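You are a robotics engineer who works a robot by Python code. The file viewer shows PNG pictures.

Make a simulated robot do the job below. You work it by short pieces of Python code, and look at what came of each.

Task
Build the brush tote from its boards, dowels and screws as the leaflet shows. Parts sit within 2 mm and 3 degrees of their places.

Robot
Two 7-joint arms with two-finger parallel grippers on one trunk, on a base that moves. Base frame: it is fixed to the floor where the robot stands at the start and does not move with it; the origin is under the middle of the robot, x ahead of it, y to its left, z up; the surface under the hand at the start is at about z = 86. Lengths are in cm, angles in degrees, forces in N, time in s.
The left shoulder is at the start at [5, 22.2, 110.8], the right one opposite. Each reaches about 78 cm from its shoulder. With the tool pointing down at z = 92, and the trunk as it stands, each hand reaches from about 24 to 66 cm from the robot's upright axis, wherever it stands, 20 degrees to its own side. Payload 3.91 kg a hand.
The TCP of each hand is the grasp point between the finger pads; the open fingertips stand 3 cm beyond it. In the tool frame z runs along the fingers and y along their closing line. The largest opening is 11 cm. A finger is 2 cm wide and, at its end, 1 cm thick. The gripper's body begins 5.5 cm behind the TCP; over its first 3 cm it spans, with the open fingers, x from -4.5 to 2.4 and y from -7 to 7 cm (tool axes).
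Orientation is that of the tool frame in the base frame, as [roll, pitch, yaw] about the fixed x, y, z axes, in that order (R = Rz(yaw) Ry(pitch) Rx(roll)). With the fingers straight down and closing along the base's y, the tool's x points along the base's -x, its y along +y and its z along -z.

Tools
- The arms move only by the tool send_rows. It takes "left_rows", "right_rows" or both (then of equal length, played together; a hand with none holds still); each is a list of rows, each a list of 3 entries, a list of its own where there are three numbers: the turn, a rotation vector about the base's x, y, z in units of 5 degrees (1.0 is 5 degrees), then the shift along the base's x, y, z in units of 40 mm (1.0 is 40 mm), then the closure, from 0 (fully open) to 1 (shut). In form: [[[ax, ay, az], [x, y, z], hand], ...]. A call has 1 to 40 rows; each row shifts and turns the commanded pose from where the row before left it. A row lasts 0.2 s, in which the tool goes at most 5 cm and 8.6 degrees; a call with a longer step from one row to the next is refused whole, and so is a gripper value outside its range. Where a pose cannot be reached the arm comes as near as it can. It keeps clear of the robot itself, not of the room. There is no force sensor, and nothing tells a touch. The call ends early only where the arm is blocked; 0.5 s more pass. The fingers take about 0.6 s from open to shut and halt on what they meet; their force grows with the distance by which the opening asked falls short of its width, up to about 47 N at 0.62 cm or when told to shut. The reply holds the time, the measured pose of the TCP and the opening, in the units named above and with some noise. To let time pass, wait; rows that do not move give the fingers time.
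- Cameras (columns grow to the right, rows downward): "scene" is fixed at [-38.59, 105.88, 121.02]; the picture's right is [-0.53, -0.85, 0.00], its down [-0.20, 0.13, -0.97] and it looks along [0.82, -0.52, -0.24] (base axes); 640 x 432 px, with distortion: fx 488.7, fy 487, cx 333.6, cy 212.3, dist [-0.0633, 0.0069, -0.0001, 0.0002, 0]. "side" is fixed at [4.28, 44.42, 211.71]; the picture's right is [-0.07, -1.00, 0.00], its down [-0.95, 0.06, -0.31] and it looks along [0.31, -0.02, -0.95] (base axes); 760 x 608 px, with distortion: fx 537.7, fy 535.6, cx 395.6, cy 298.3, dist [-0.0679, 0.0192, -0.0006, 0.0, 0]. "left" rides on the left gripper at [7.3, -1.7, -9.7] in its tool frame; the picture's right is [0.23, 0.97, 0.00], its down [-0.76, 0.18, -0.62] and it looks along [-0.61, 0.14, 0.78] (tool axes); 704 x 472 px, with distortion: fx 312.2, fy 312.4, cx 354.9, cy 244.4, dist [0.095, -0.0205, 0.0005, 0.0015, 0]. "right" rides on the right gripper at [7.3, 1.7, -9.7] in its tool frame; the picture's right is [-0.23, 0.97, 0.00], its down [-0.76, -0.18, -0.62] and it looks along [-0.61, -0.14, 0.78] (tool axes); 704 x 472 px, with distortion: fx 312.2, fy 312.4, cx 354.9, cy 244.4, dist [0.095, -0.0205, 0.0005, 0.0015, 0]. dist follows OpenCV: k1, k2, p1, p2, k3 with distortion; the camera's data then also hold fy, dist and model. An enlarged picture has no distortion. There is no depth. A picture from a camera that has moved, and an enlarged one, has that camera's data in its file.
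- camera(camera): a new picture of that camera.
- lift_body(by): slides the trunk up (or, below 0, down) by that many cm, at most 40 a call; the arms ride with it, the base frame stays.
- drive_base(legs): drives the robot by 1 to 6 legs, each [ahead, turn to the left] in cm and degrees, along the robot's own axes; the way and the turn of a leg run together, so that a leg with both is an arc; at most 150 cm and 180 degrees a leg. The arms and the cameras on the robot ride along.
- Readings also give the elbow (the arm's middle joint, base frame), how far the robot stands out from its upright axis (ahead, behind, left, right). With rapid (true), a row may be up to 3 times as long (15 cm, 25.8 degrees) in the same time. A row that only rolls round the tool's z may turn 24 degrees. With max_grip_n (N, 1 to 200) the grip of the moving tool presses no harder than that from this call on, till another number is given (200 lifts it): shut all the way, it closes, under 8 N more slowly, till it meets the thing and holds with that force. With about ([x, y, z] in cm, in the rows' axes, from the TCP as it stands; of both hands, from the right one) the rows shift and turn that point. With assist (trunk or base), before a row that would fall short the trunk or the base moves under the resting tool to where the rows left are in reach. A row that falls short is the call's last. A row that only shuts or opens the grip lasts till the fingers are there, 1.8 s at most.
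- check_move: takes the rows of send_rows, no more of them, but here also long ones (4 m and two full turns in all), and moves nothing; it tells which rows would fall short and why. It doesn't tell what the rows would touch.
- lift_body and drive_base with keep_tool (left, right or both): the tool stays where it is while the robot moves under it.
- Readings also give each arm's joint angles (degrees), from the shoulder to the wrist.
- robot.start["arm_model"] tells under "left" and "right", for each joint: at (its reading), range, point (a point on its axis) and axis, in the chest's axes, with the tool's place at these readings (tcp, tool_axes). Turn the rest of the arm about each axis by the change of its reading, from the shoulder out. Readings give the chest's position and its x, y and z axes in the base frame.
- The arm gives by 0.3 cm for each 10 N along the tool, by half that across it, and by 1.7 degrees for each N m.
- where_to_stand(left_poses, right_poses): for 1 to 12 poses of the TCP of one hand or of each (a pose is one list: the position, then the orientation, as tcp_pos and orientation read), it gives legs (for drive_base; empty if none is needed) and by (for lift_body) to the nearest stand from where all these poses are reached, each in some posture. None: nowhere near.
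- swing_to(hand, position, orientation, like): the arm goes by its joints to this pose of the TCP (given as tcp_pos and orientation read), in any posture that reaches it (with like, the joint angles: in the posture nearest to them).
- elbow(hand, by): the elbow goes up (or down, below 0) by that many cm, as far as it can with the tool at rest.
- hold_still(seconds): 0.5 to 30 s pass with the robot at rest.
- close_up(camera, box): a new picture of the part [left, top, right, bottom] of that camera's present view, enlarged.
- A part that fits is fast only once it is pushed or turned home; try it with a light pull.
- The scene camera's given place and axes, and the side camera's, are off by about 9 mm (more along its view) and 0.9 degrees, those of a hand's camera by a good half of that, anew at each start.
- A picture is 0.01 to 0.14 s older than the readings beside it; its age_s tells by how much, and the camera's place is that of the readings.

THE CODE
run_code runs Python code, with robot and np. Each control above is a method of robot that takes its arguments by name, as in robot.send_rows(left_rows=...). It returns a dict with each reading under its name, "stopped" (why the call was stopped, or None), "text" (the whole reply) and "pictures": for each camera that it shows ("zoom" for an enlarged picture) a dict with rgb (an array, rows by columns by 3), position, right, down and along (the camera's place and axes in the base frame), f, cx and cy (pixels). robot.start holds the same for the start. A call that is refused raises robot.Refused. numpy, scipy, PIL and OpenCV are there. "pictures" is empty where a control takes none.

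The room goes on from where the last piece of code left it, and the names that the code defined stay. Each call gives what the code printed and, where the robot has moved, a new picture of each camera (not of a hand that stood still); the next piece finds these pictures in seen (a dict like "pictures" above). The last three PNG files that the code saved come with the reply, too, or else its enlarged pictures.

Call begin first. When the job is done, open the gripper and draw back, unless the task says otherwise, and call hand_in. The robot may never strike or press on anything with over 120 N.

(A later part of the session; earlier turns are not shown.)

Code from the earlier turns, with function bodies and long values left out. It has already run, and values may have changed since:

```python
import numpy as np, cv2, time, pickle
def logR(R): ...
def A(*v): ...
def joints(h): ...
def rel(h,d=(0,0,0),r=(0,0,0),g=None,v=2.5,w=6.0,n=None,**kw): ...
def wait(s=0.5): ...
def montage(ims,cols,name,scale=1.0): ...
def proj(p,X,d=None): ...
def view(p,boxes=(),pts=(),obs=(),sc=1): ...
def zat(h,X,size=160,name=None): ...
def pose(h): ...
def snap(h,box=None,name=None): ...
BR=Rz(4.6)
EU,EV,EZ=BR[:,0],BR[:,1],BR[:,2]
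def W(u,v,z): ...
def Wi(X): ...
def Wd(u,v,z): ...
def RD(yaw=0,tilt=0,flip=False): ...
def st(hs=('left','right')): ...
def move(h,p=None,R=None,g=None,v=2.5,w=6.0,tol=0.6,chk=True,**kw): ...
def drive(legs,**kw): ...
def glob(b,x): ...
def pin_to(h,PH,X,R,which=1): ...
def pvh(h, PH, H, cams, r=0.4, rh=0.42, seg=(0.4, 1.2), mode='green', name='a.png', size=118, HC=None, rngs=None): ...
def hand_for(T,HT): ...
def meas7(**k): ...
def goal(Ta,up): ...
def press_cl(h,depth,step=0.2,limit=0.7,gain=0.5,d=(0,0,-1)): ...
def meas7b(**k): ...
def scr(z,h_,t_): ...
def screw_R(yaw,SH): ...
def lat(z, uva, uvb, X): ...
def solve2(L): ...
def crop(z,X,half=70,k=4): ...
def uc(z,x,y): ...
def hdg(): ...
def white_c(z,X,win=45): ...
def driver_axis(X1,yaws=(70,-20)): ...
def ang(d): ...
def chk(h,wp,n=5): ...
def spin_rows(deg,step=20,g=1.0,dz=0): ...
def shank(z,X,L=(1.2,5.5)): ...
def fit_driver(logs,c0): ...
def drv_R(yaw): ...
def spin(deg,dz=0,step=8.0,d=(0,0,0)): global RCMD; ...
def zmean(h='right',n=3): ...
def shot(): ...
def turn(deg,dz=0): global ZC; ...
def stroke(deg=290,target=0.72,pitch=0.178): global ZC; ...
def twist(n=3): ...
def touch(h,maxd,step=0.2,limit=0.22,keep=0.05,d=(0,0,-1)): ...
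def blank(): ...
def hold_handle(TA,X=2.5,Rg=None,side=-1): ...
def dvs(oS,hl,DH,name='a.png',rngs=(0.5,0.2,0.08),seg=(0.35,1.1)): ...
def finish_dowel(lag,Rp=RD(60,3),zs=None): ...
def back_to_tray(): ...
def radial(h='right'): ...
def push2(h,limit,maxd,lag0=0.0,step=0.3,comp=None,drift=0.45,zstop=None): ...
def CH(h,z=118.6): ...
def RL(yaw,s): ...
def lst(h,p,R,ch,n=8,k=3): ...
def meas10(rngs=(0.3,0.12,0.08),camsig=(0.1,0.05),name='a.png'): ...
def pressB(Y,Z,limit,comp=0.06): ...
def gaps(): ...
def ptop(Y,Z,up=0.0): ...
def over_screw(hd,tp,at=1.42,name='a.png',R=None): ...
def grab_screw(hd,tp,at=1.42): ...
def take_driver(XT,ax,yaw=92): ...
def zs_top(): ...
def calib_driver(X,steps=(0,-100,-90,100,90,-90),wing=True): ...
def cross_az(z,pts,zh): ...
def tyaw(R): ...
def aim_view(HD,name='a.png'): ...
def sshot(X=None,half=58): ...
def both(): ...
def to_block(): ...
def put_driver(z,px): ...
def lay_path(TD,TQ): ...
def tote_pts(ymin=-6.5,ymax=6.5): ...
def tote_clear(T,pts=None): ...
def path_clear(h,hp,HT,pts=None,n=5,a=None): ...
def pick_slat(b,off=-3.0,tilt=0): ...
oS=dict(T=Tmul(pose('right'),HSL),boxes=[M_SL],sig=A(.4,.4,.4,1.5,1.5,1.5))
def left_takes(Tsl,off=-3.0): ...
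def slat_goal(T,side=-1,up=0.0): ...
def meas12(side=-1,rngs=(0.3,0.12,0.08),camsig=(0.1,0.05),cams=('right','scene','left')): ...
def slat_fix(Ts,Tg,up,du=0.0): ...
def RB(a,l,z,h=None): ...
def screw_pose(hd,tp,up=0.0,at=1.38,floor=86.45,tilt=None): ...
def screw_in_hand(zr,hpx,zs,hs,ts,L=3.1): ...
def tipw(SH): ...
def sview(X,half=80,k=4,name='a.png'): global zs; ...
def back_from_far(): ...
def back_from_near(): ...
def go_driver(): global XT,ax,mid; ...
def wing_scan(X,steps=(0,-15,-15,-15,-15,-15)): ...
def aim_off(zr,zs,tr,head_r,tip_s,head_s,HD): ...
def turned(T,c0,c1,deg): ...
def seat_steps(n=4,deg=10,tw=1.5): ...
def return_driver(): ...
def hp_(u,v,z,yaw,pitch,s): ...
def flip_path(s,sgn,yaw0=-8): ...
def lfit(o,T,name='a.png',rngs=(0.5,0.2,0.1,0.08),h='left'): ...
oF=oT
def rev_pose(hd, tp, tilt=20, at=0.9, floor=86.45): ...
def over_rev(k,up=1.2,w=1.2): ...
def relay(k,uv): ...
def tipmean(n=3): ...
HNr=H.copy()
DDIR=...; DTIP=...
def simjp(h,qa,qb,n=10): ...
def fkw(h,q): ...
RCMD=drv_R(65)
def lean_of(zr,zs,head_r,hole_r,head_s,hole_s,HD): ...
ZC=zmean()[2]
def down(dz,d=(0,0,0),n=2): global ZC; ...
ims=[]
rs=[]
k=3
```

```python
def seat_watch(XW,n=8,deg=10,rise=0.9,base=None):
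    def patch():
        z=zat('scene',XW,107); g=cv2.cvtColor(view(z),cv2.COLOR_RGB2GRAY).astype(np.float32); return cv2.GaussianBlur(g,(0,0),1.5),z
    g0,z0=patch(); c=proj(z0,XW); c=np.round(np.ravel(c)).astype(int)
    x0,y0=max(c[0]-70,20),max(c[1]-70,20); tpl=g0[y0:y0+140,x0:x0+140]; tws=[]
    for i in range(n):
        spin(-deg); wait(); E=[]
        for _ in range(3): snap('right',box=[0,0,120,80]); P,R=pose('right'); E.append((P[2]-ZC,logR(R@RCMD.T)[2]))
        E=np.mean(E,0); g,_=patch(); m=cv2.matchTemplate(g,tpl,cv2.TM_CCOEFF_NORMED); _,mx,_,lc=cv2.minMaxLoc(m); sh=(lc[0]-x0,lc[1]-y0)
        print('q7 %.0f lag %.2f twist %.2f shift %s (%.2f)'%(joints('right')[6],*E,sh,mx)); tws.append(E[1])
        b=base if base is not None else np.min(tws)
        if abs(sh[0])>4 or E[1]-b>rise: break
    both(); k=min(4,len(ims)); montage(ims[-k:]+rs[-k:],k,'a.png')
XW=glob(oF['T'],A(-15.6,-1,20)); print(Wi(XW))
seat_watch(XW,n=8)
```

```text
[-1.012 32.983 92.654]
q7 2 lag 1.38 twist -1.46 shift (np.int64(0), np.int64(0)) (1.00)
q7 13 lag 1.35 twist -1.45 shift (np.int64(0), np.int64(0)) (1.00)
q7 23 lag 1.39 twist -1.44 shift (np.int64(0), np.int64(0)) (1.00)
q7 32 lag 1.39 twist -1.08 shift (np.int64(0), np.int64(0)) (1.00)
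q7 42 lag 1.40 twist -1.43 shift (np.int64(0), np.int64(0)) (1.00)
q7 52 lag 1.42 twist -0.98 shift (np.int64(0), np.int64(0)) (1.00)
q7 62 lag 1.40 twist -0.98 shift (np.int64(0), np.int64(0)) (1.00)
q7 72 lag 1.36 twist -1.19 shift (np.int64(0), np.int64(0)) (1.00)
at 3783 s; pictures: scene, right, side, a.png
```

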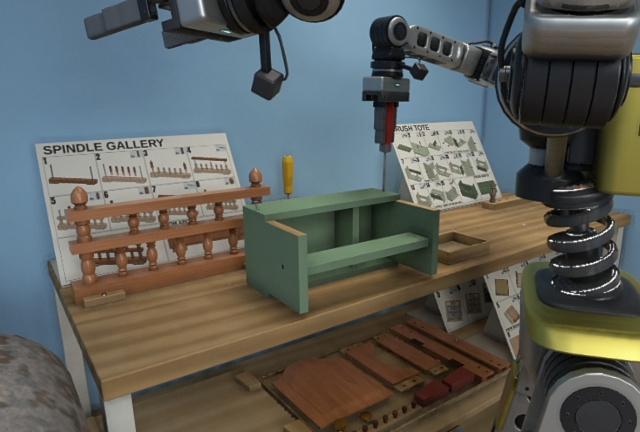

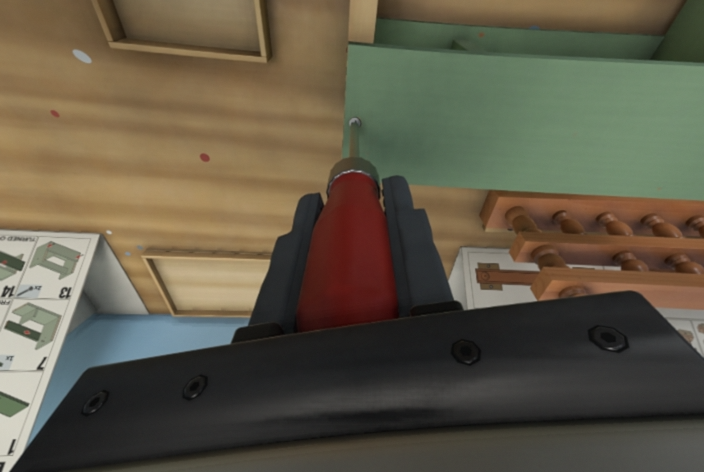

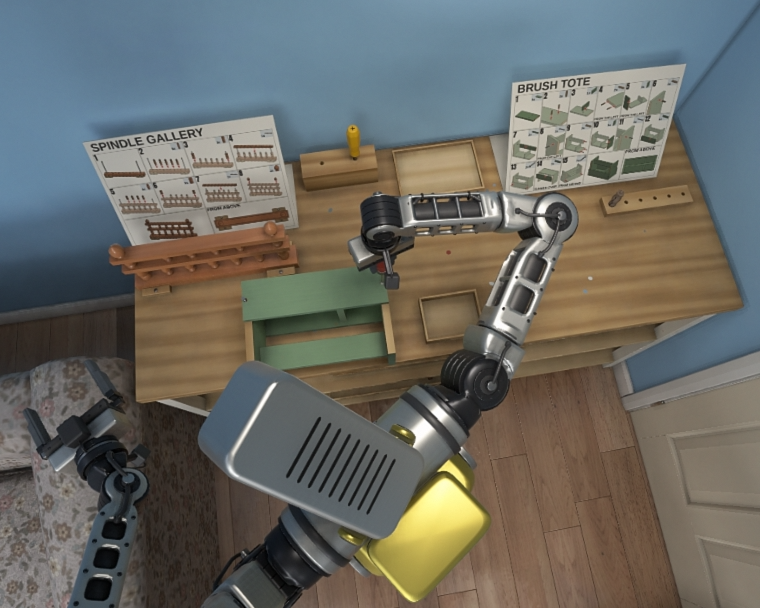

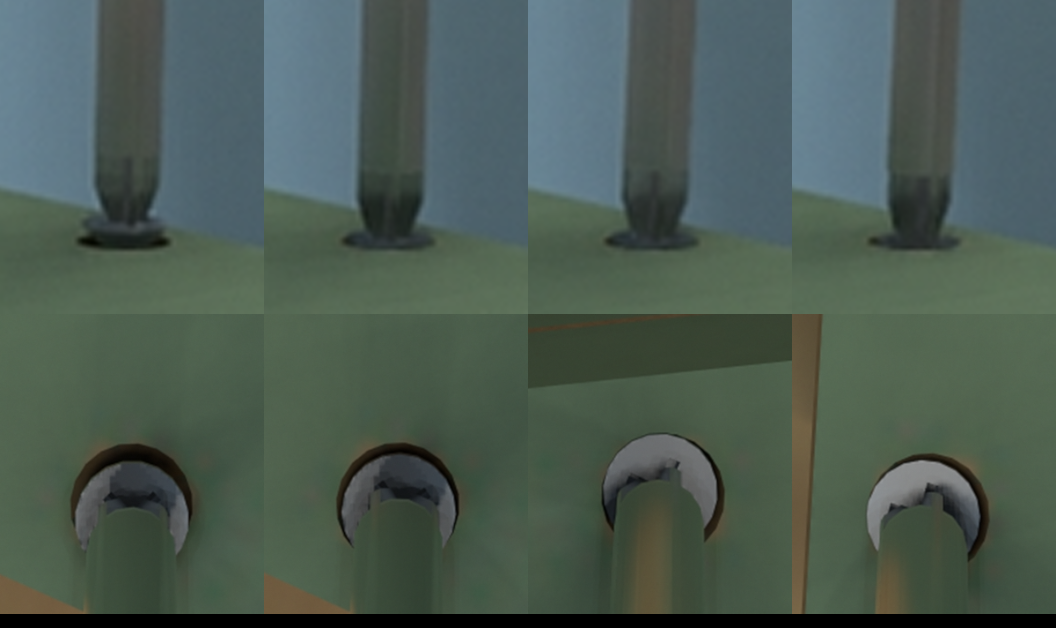

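```python
seat_watch(XW,n=9,deg=8,rise=1.0,base=-1.1)
```

```text
q7 80 lag 1.37 twist -0.67 shift (np.int64(0), np.int64(0)) (1.00)
q7 88 lag 1.47 twist -0.90 shift (np.int64(0), np.int64(0)) (1.00)
q7 95 lag 1.46 twist -0.08 shift (np.int64(0), np.int64(0)) (1.00)
at 3787 s; pictures: scene, right, side, a.png
```

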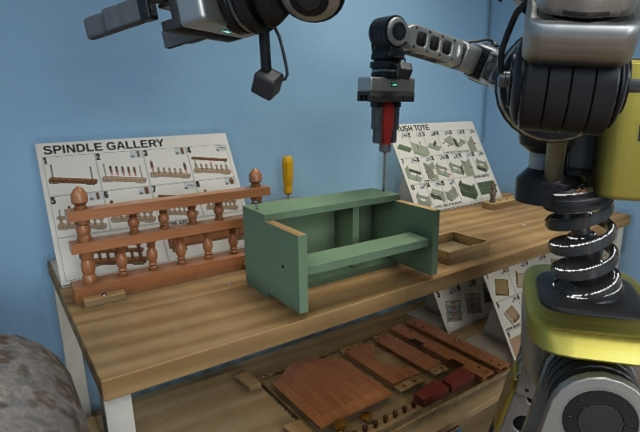

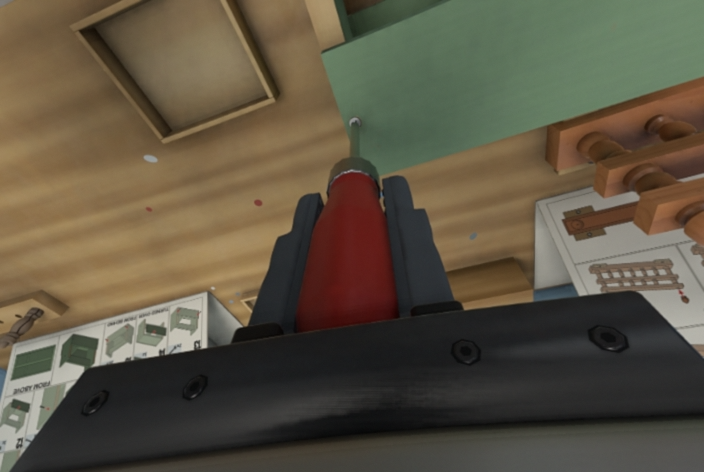

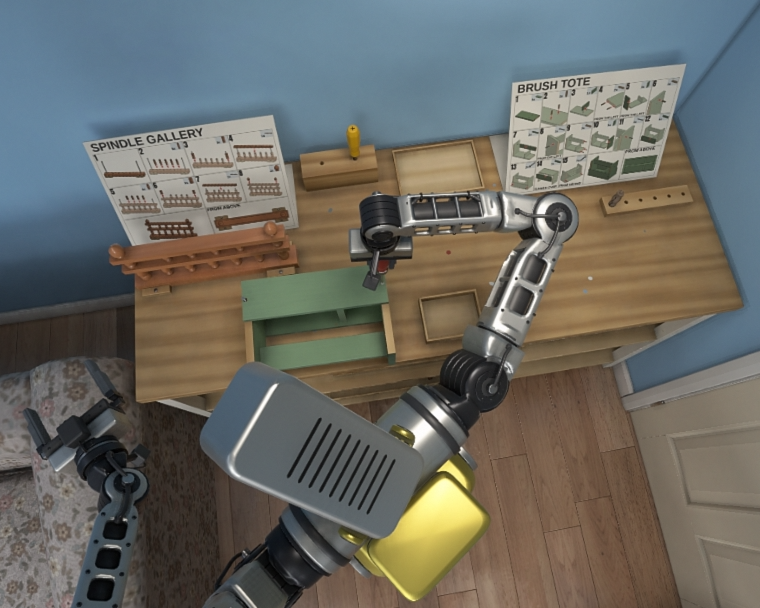

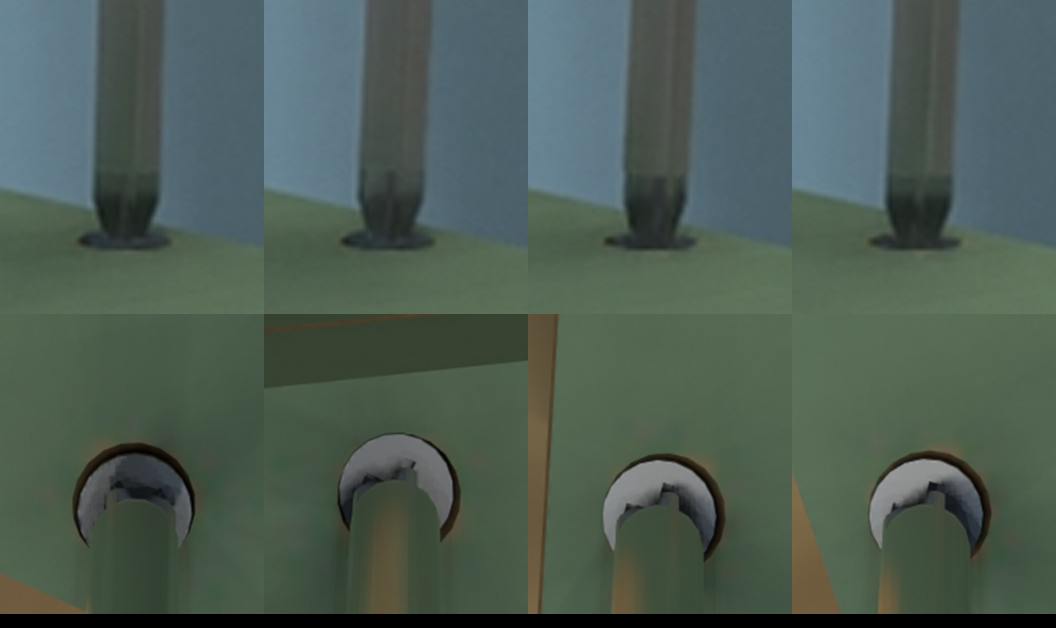

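```python
seat_watch(XW,n=3,deg=4,rise=1.8,base=-1.1)
```

```text
q7 99 lag 1.36 twist -0.05 shift (np.int64(0), np.int64(0)) (1.00)
q7 103 lag 1.43 twist 0.08 shift (np.int64(-1), np.int64(0)) (1.00)
q7 107 lag 1.36 twist 0.15 shift (np.int64(-7), np.int64(-1)) (1.00)
at 3791 s; pictures: scene, right, side, a.png
```

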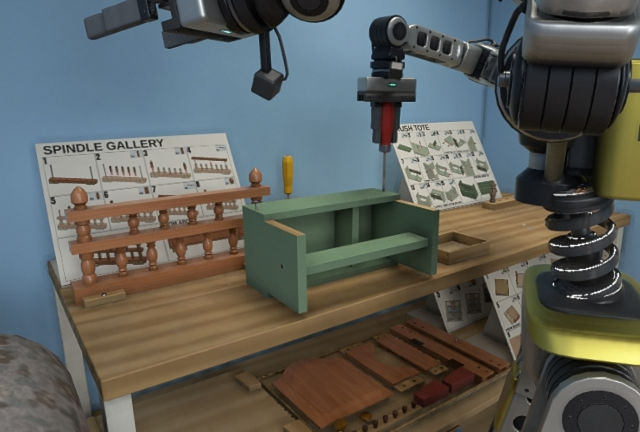

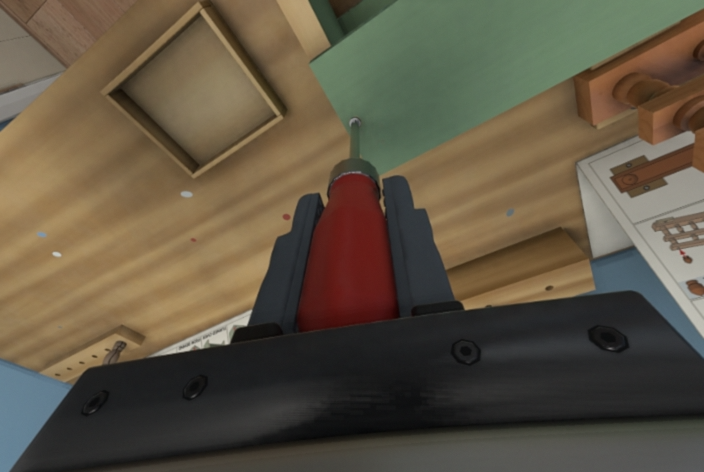

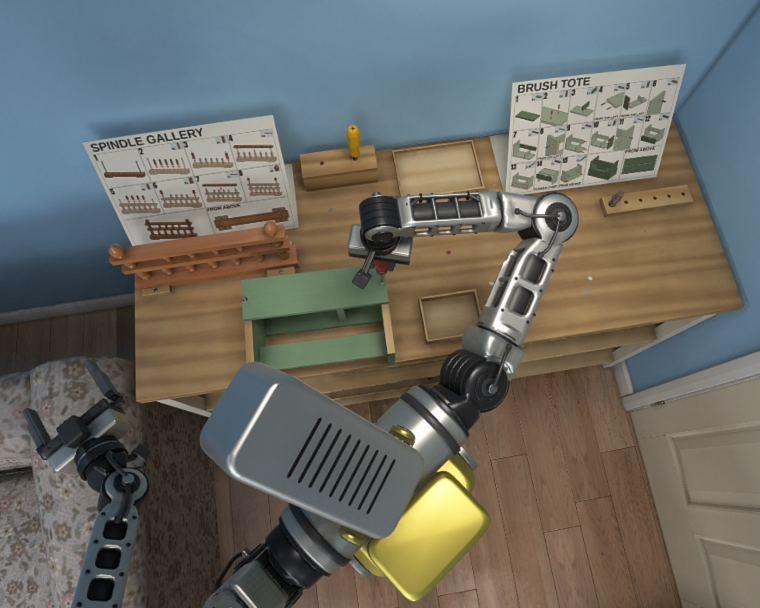

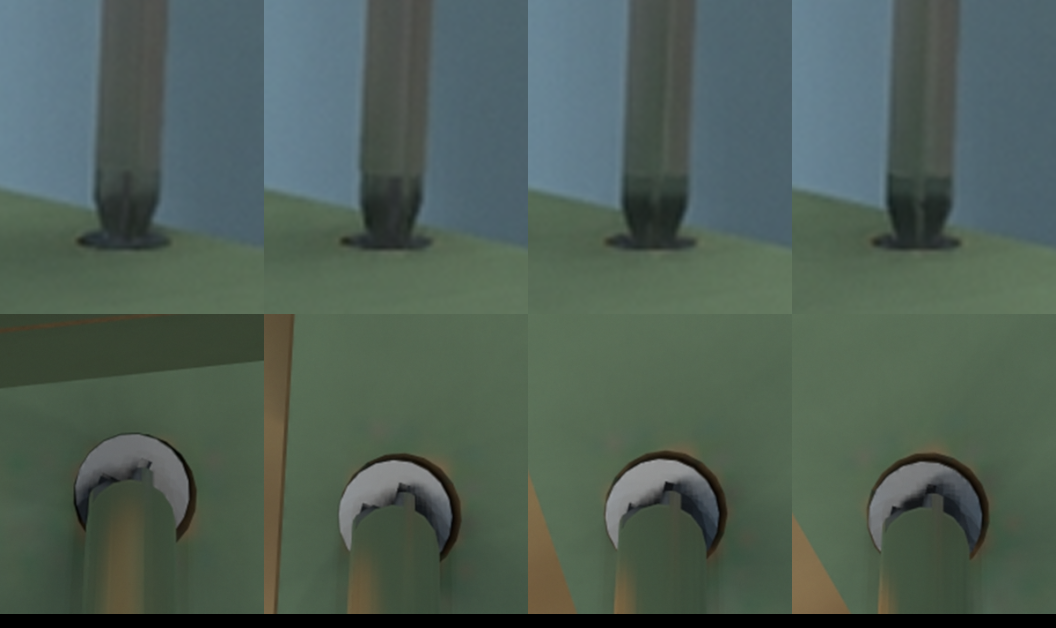

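```python
spin(3); down(-0.8); down(-1.2); rel('right',(0,0,3.0),v=1.5); wait(); st(('right',))
Ts,Tg=meas12(1,cams=('right','scene'))
z=zat('right',HNr,60,name='b.png')
```

```text
lag 0.53
lag -0.02
right uvz [ 14.69   2.1  118.23] z [ 0.019 -0.002 -1.   ] x [-0.957  0.289 -0.019] w 2.67 q [ 125.   68.  -98.  121.  113. -104.  106.] elb [ 13. -26. 129.]
  jfit edges 681 pins 0 holes 0 med 0.003 inl 0.98
near  off [-0.052  0.012  0.013] turn [-0.03 -0.12 -0.22]
far   off [0.063 0.008 0.002] turn [-0.03 -0.12 -0.22]
at 3796 s; pictures: scene, right, side, a.png, b.png
```

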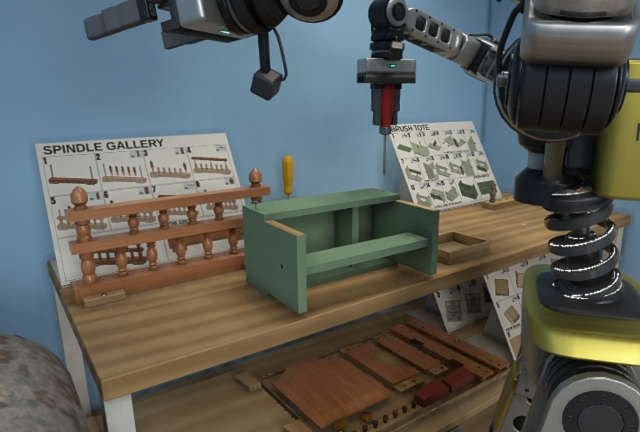

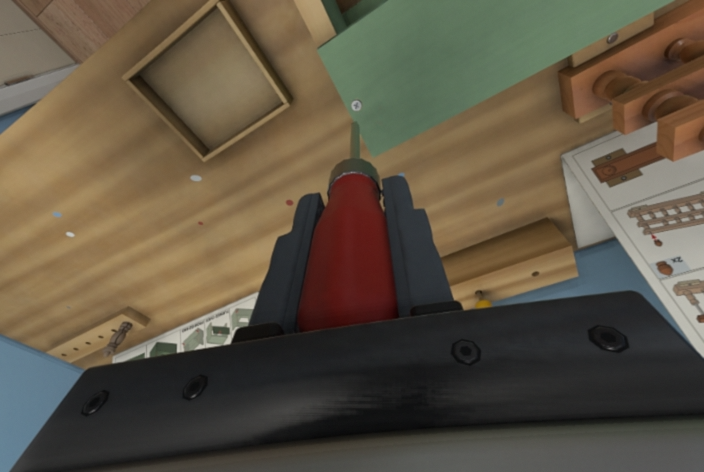

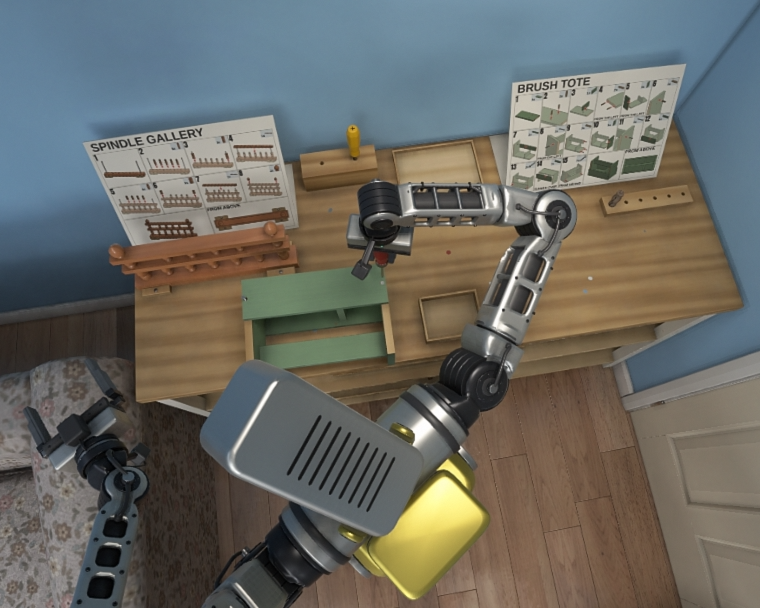

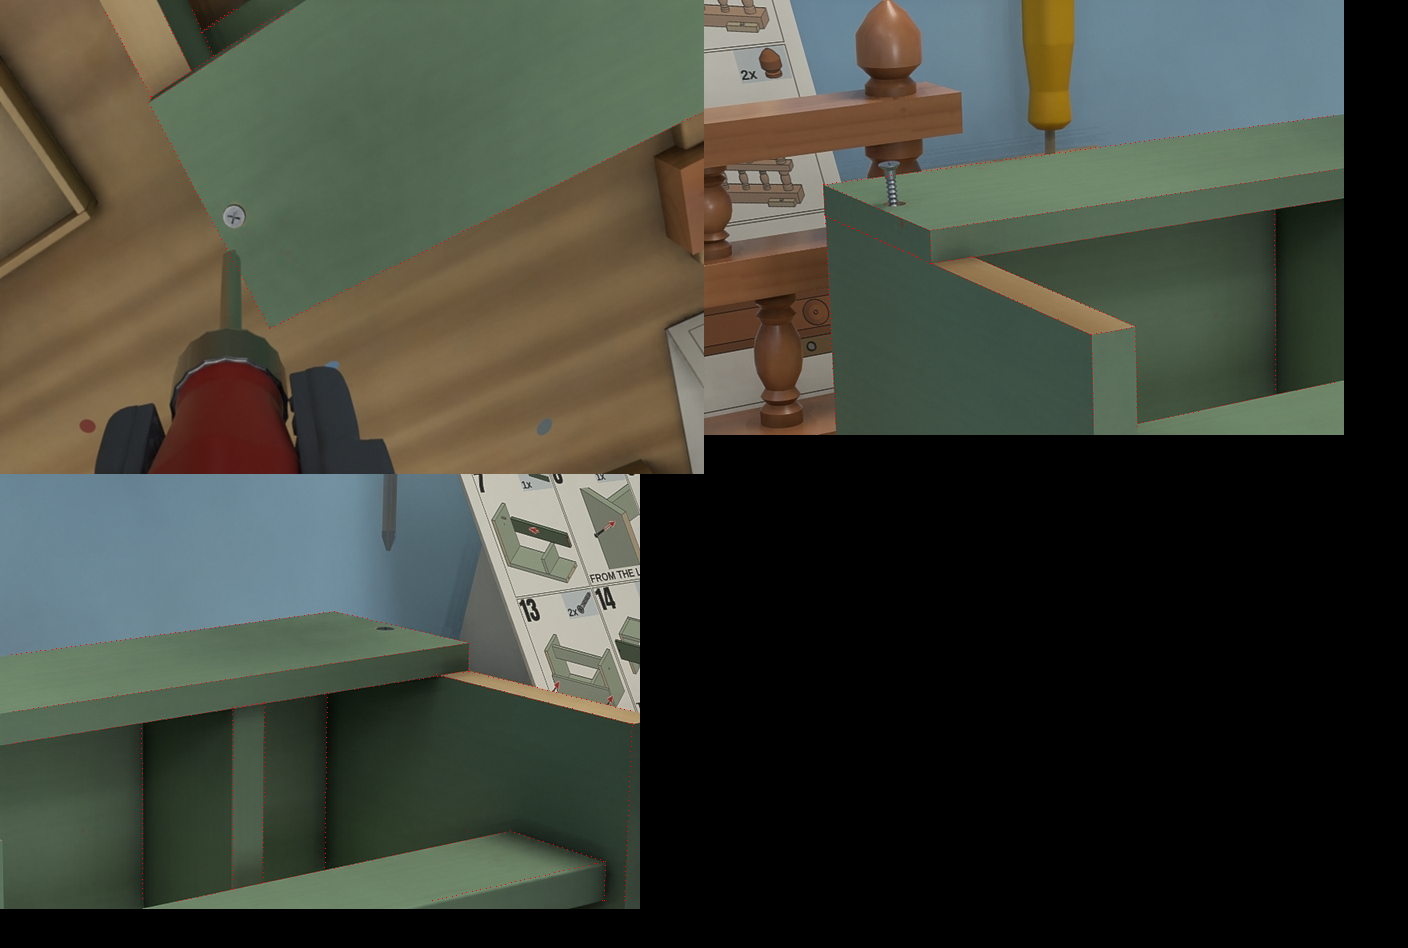

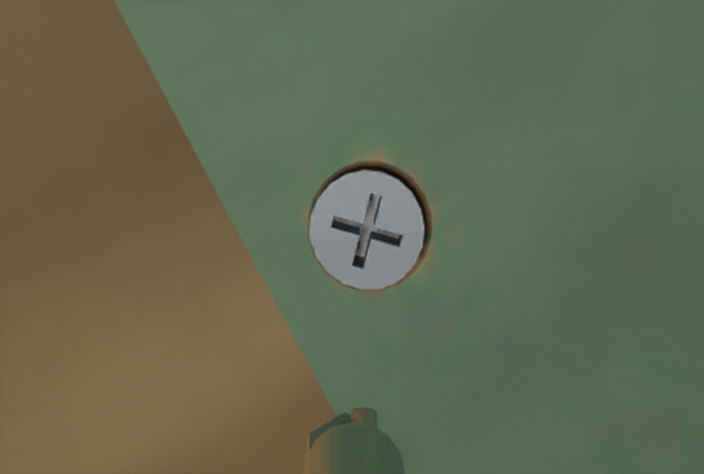

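```python
az,_=cross_az(z,[(332,220),(402,240),(376,194),(358,267)],HNr[2]); WING=(az-tyaw(pose('right')[1]))%90; print('WING',WING)
print(DTIP,DDIR)
T=Ts[0]; print(Wi(T[0]), Wi(glob(T,A(-14.8,7.7,3.7))), Wi(glob(T,A(14.8,7.7,3.7))))
blank()
```

```text
cross [44.5 45.5] centre [ 14.68   2.3  101.28]
WING 61.80685159515989
[ 0.349  0.027 13.968] [ 0.017 -0.001  1.   ]
[18.782 16.991 93.697] [ 15.506  31.893 101.391] [ 14.641   2.306 101.393]
at 3796 s; pictures: c.png
```

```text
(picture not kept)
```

```python
oF['T']=Ts[0]; oS['T']=Ts[1]; TF5=Ts[0]
Xt=W(17,12,105.7); RCMD=drv_R(-40)
move('right',Xt-RCMD@DTIP,RCMD,v=2,w=6); wait(); st(('right',))
logs,c0,ims_=calib_driver(Xt,steps=(0,100,90,-100,-90,90)) if False else (None,None,None)
```

```text
right uvz [ 17.18  11.88 119.6 ] z [ 0.014 -0.014 -1.   ] x [-0.767  0.642 -0.02 ] w 2.67 q [ 124.   48. -102.  103.  114.  -98.  129.] elb [ 15. -16. 134.]
at 3798 s; pictures: scene, right, side
```

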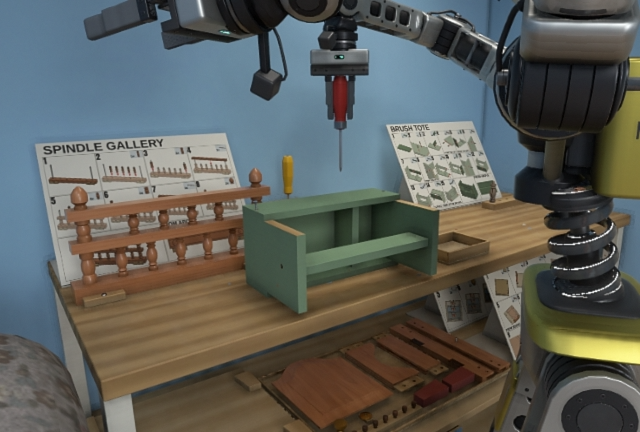

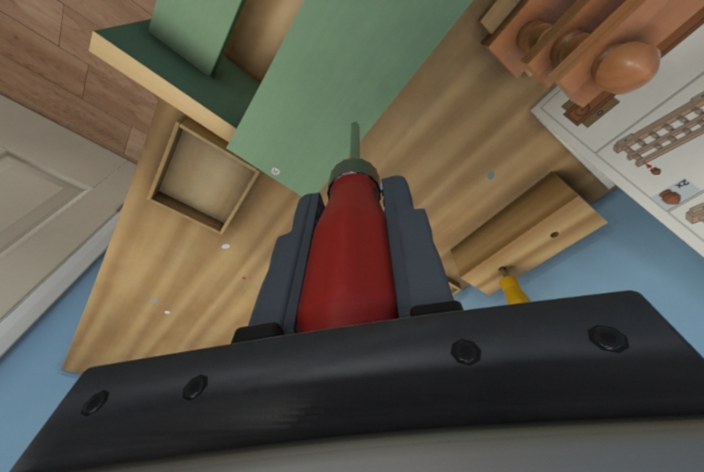

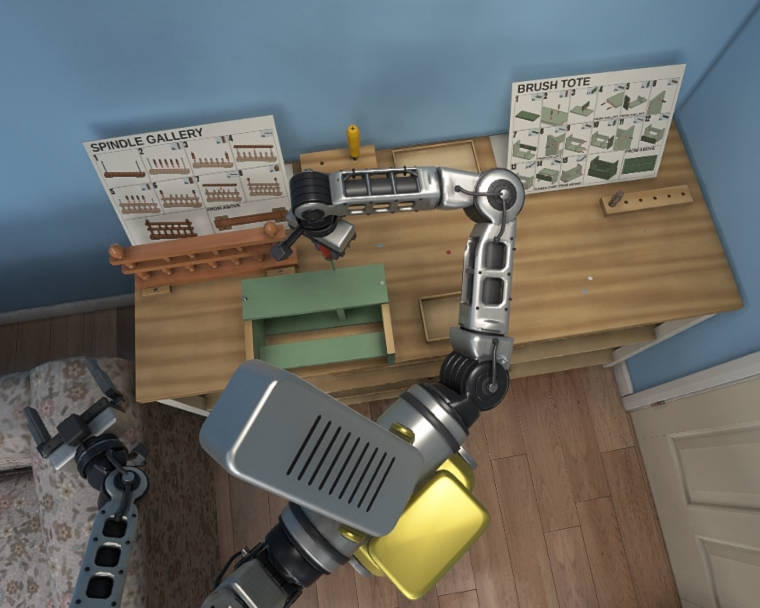

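```python
move('right',W(17,12,119.6),RD(-40,0),v=1); wait()
logs,c0,ims_=calib_driver(W(17,12,105.7),steps=(0,100,90,-100,-90,100))
D_,DD_=fit_driver(logs,c0); L_=np.mean([l[0][2]-l[2][2] for l in logs]); print(D_,DD_,L_)
montage(ims_,6,'a.png')
```

```text
yaw -40 q7 129 r 0.285 tip z 106.14
  yaw 60 q7 31 r 0.286 tip z 106.29
  yaw 150 q7 -58 r 0.288 tip z 106.27
  yaw 50 q7 40 r 0.283 tip z 106.25
  yaw -40 q7 128 r 0.285 tip z 106.20
  yaw 60 q7 30 r 0.286 tip z 106.22
[ 0.061  0.29  -0.036] [ 0.032  0.012 -0.001 -0.017 -0.03   0.005] [-0.06  0.37 -0.08] [ 0.04  0.07 -0.   -0.03 -0.04 -0.04]
[ 0.29  -0.036 13.85 ] [ 0.006 -0.001  1.   ] 13.375580736844393
at 3809 s; pictures: scene, right, side, a.png
```

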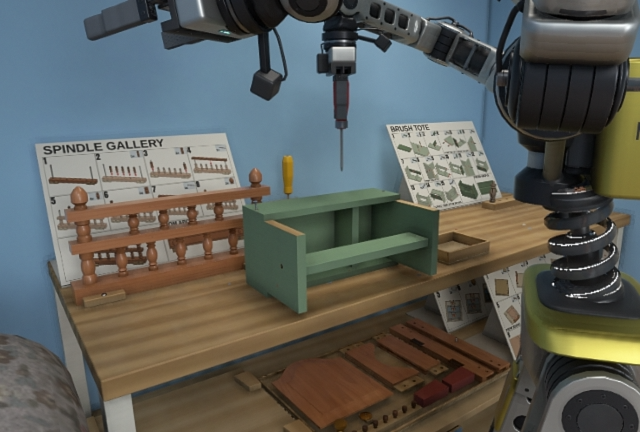

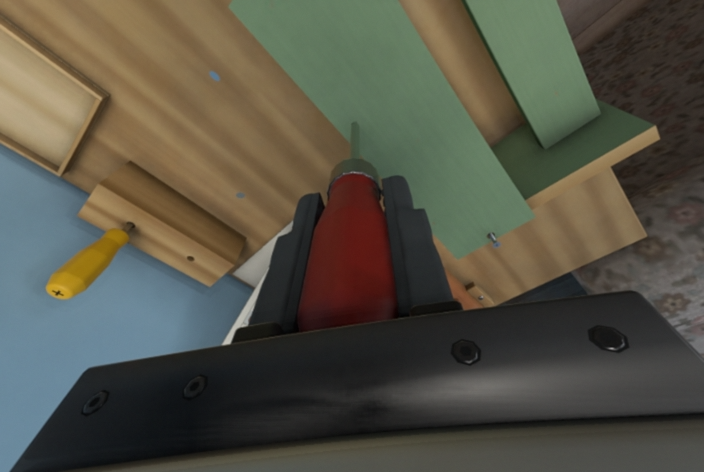

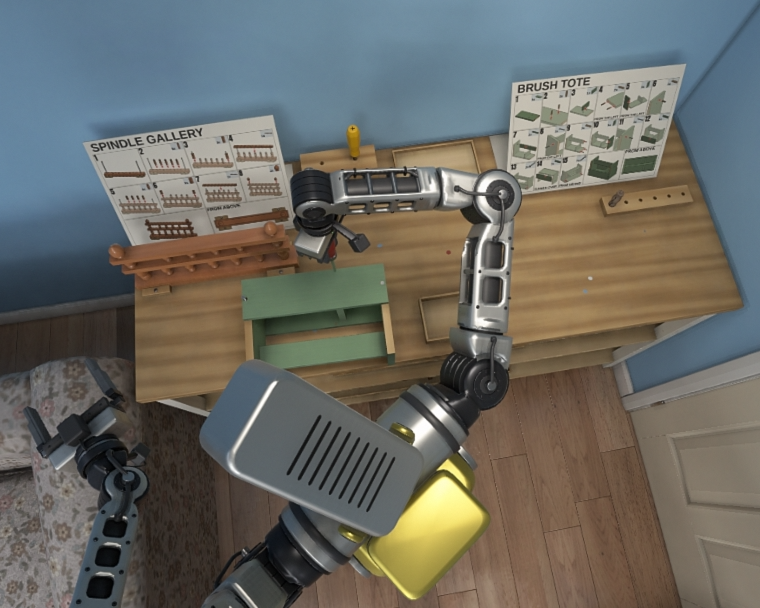

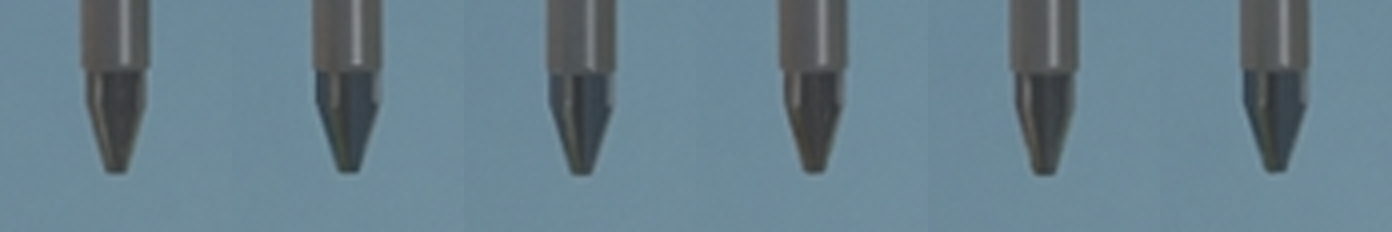

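```python
DTIP=A(D_[0],D_[1],L_+0.14); DDIR=DD_; WING=60
HFr=glob(oF['T'],A(-14.8,7.7,3.7)); HFr[2]=101.33; HD=HFr+A(0,0,1.5); RCMD=drv_R(65)
move('right',W(16,20,106.5)-RCMD@DTIP,RCMD,v=2); wait()
drive([[0,47-hdg()]],keep_tool='right'); st()
assert chk('right',[(HD+EZ*3.5-RCMD@DTIP,RCMD),(HD-EZ*2-RCMD@DTIP,RCMD)])
move('right',HD+EZ*3.5-RCMD@DTIP,RCMD,v=2); move('right',HD+EZ*1.2-RCMD@DTIP,RCMD,v=0.8); wait(); st(('right',))
zr,zs,tr=aim_view(HD)
```

```text
robot [-28.5   6.  122.5] 46.8 None
left uvz [-16.9   58.21 128.28] z [ 0.684  0.709 -0.171] x [-0.114 -0.127 -0.985] w 10.48 q [  3. 143.   2. 138.  14. -38. 133.] elb [-54.  38. 146.]
right uvz [ 16.13  20.12 120.  ] z [ 0.001  0.003 -1.   ] x [-0.42  -0.908 -0.003] w 2.67 q [ 121.   51.  -97.  103.  112. -102.   34.] elb [ 19.  -8. 132.]
every row is in reach
right uvz [ 15.42  31.99 117.63] z [ 0.003  0.001 -1.   ] x [-0.426 -0.905 -0.002] w 2.67 q [113.  30. -98.  81. 109. -96.  33.] elb [ 18.   3. 133.]
  shank r 0.300 score 4.5 off 0.08
at 3818 s; pictures: scene, right, left, side, a.png
```

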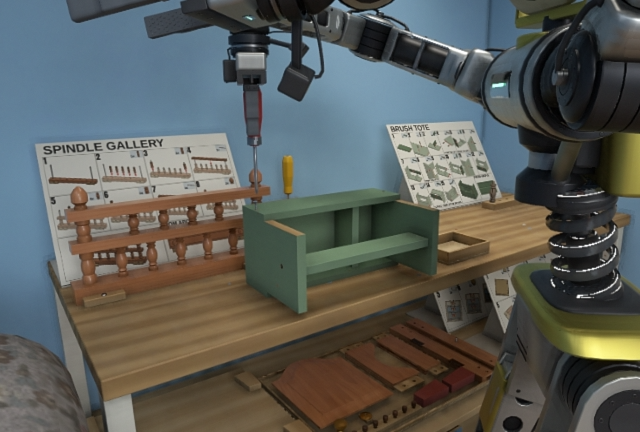

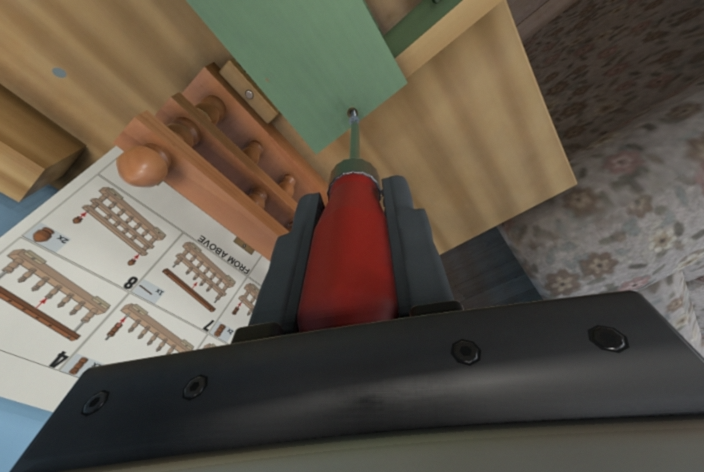

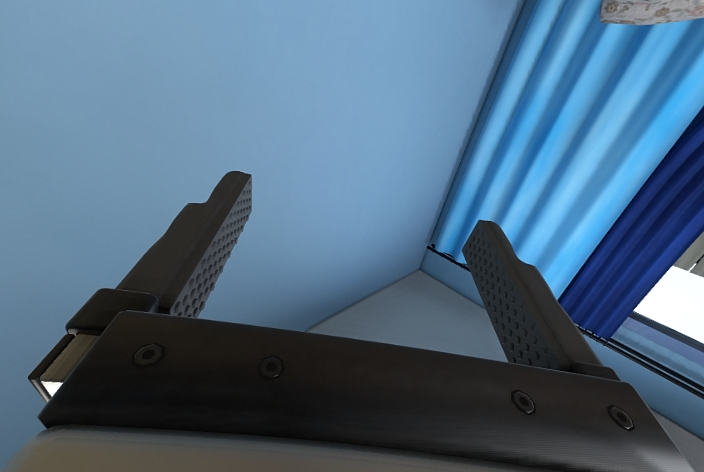

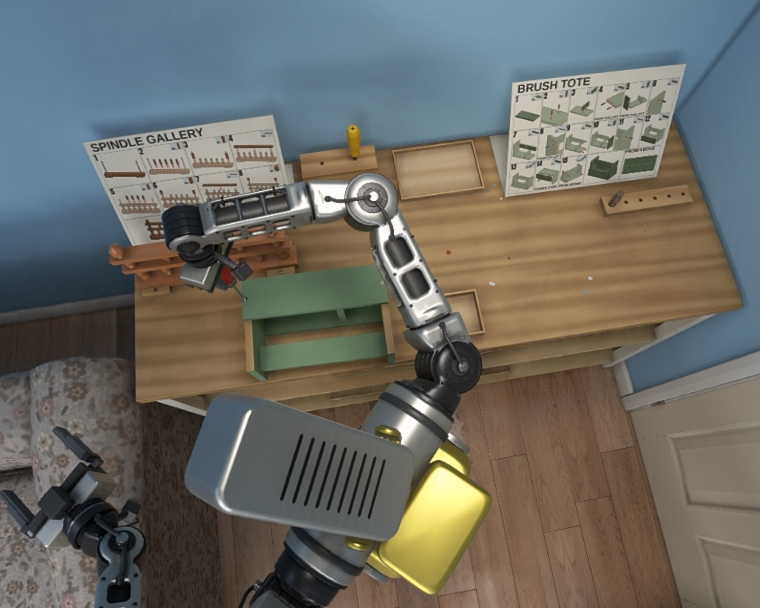

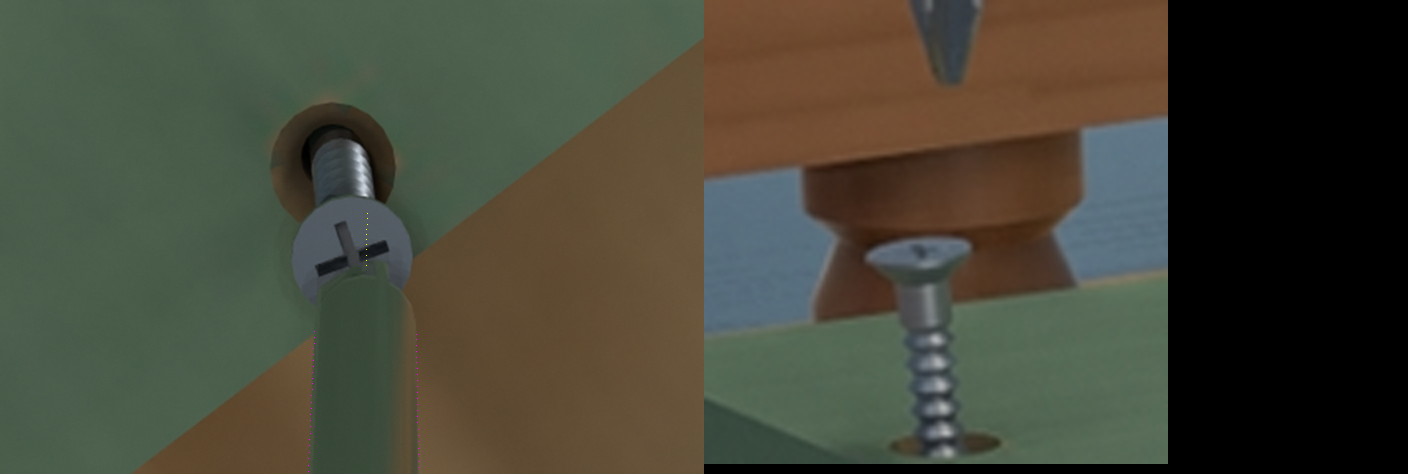

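```python
az,cc=cross_az(zr,[(317,271),(388,246),(340,223),(352,258)],HD[2])
s_=aim_off(zr,zs,tr,(352,258),(246,85),(215,251),HD)
LEAN=lean_of(zr,zs,(352,258),(333,165),(215,251),(242,445),HD)
print('az',az,'s',BR.T@s_,'lean',BR.T@LEAN)
d=((az-WING-tyaw(RCMD)+45)%90)-45; print(d,tyaw(RCMD))
spin(d,dz=-(s_[2]-0.4),d=-s_*A(1,1,0)); wait(); st(('right',))
zr,zs,tr=aim_view(HD)
```

```text
cross [70.5 70.6] centre [ 15.53  32.04 102.83]
   [(np.float64(0.087), 0), (np.float64(-0.282), np.float64(1.259))] -> [-0.262 -0.183  0.629]
   [(np.float64(0.142), 0), (np.float64(0.139), np.float64(1.5))] -> [-0.037  0.175  0.75 ]
hole [ 15.57  31.91 101.33] head [ 15.55  32.1  102.83] height 1.4997687417934316
az 70.55836057015682 s [-0.262 -0.183  1.259] lean [-0.037  0.175  0.   ]
35.55860477082359 64.99975579933323
right uvz [ 15.42  32.33 116.93] z [-0.002 -0.001 -1.   ] x [ 0.178 -0.984  0.001] w 2.67 q [110.  30. -95.  81. 107. -97.  -2.] elb [ 18.   3. 131.]
  shank r 0.266 score 5.1 off 0.07
at 3820 s; pictures: scene, right, side, a.png
```

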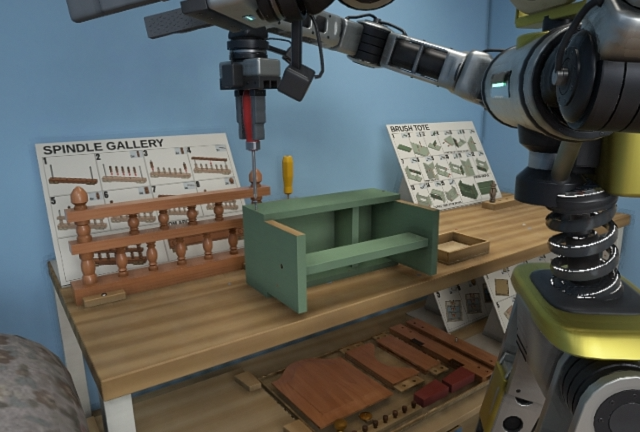

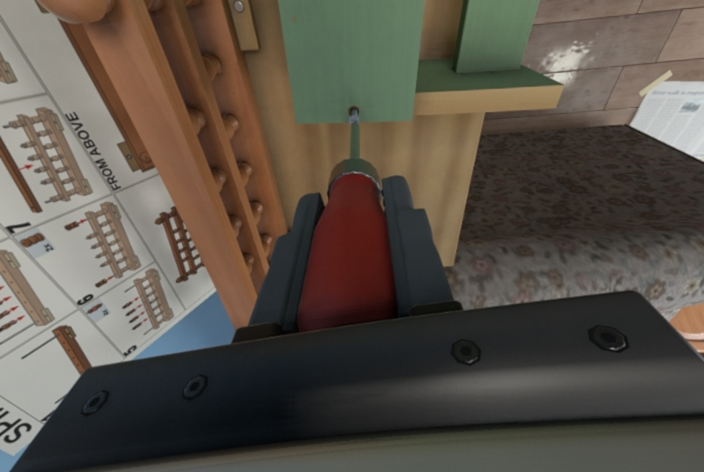

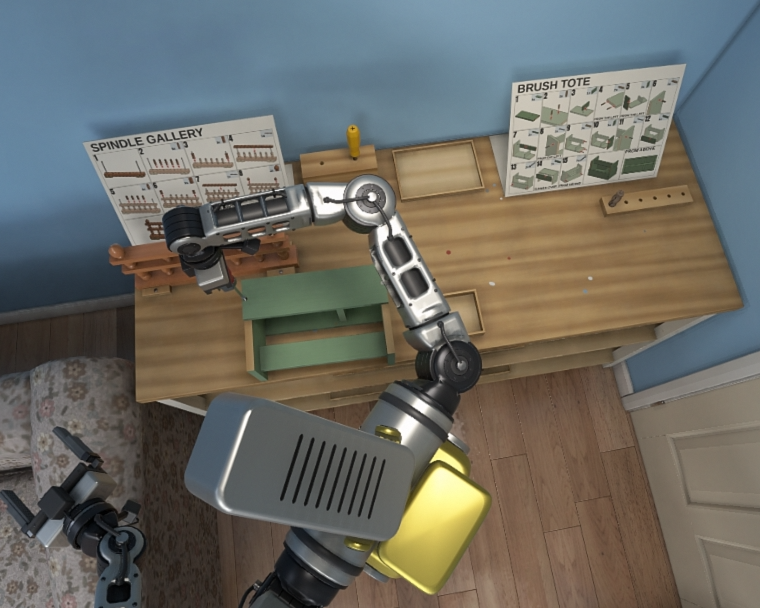

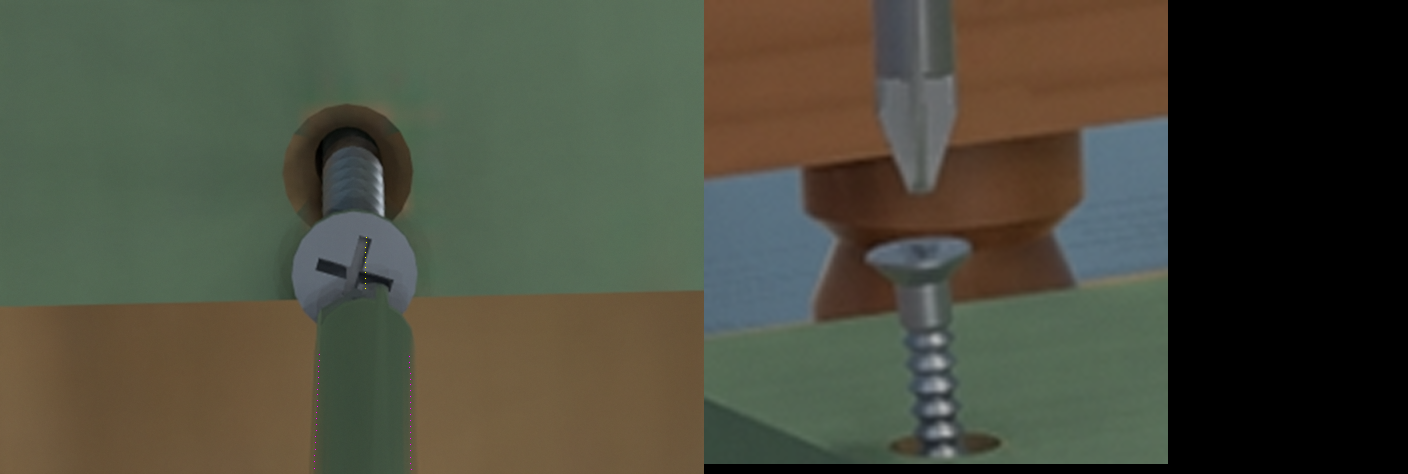

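```python
s_=aim_off(zr,zs,tr,(355,273),(921-704,191),(215,251),HD); print(BR.T@s_)
ZC=zmean()[2]; ims=[]; rs=[]; X_=HD
down(0.1,-s_*A(1,1,0)*0.8); down(s_[2]-0.05); down(0.25); down(0.1,-0.5*LEAN); down(0.05,-0.6*LEAN)
k=4; montage(ims[-k:]+rs[-k:],k,'b.png')
zr,zs,tr=aim_view(HD)
```

```text
[(np.float64(0.064), 0), (np.float64(-0.034), np.float64(0.458))] -> [-0.064 -0.005  0.229]
[-0.064 -0.005  0.458]
lag -0.00
lag -0.02
lag -0.07
lag 0.02
lag 0.05
  shank r 0.284 score 5.1 off 0.07
at 3825 s; pictures: scene, right, side, b.png, a.png
```

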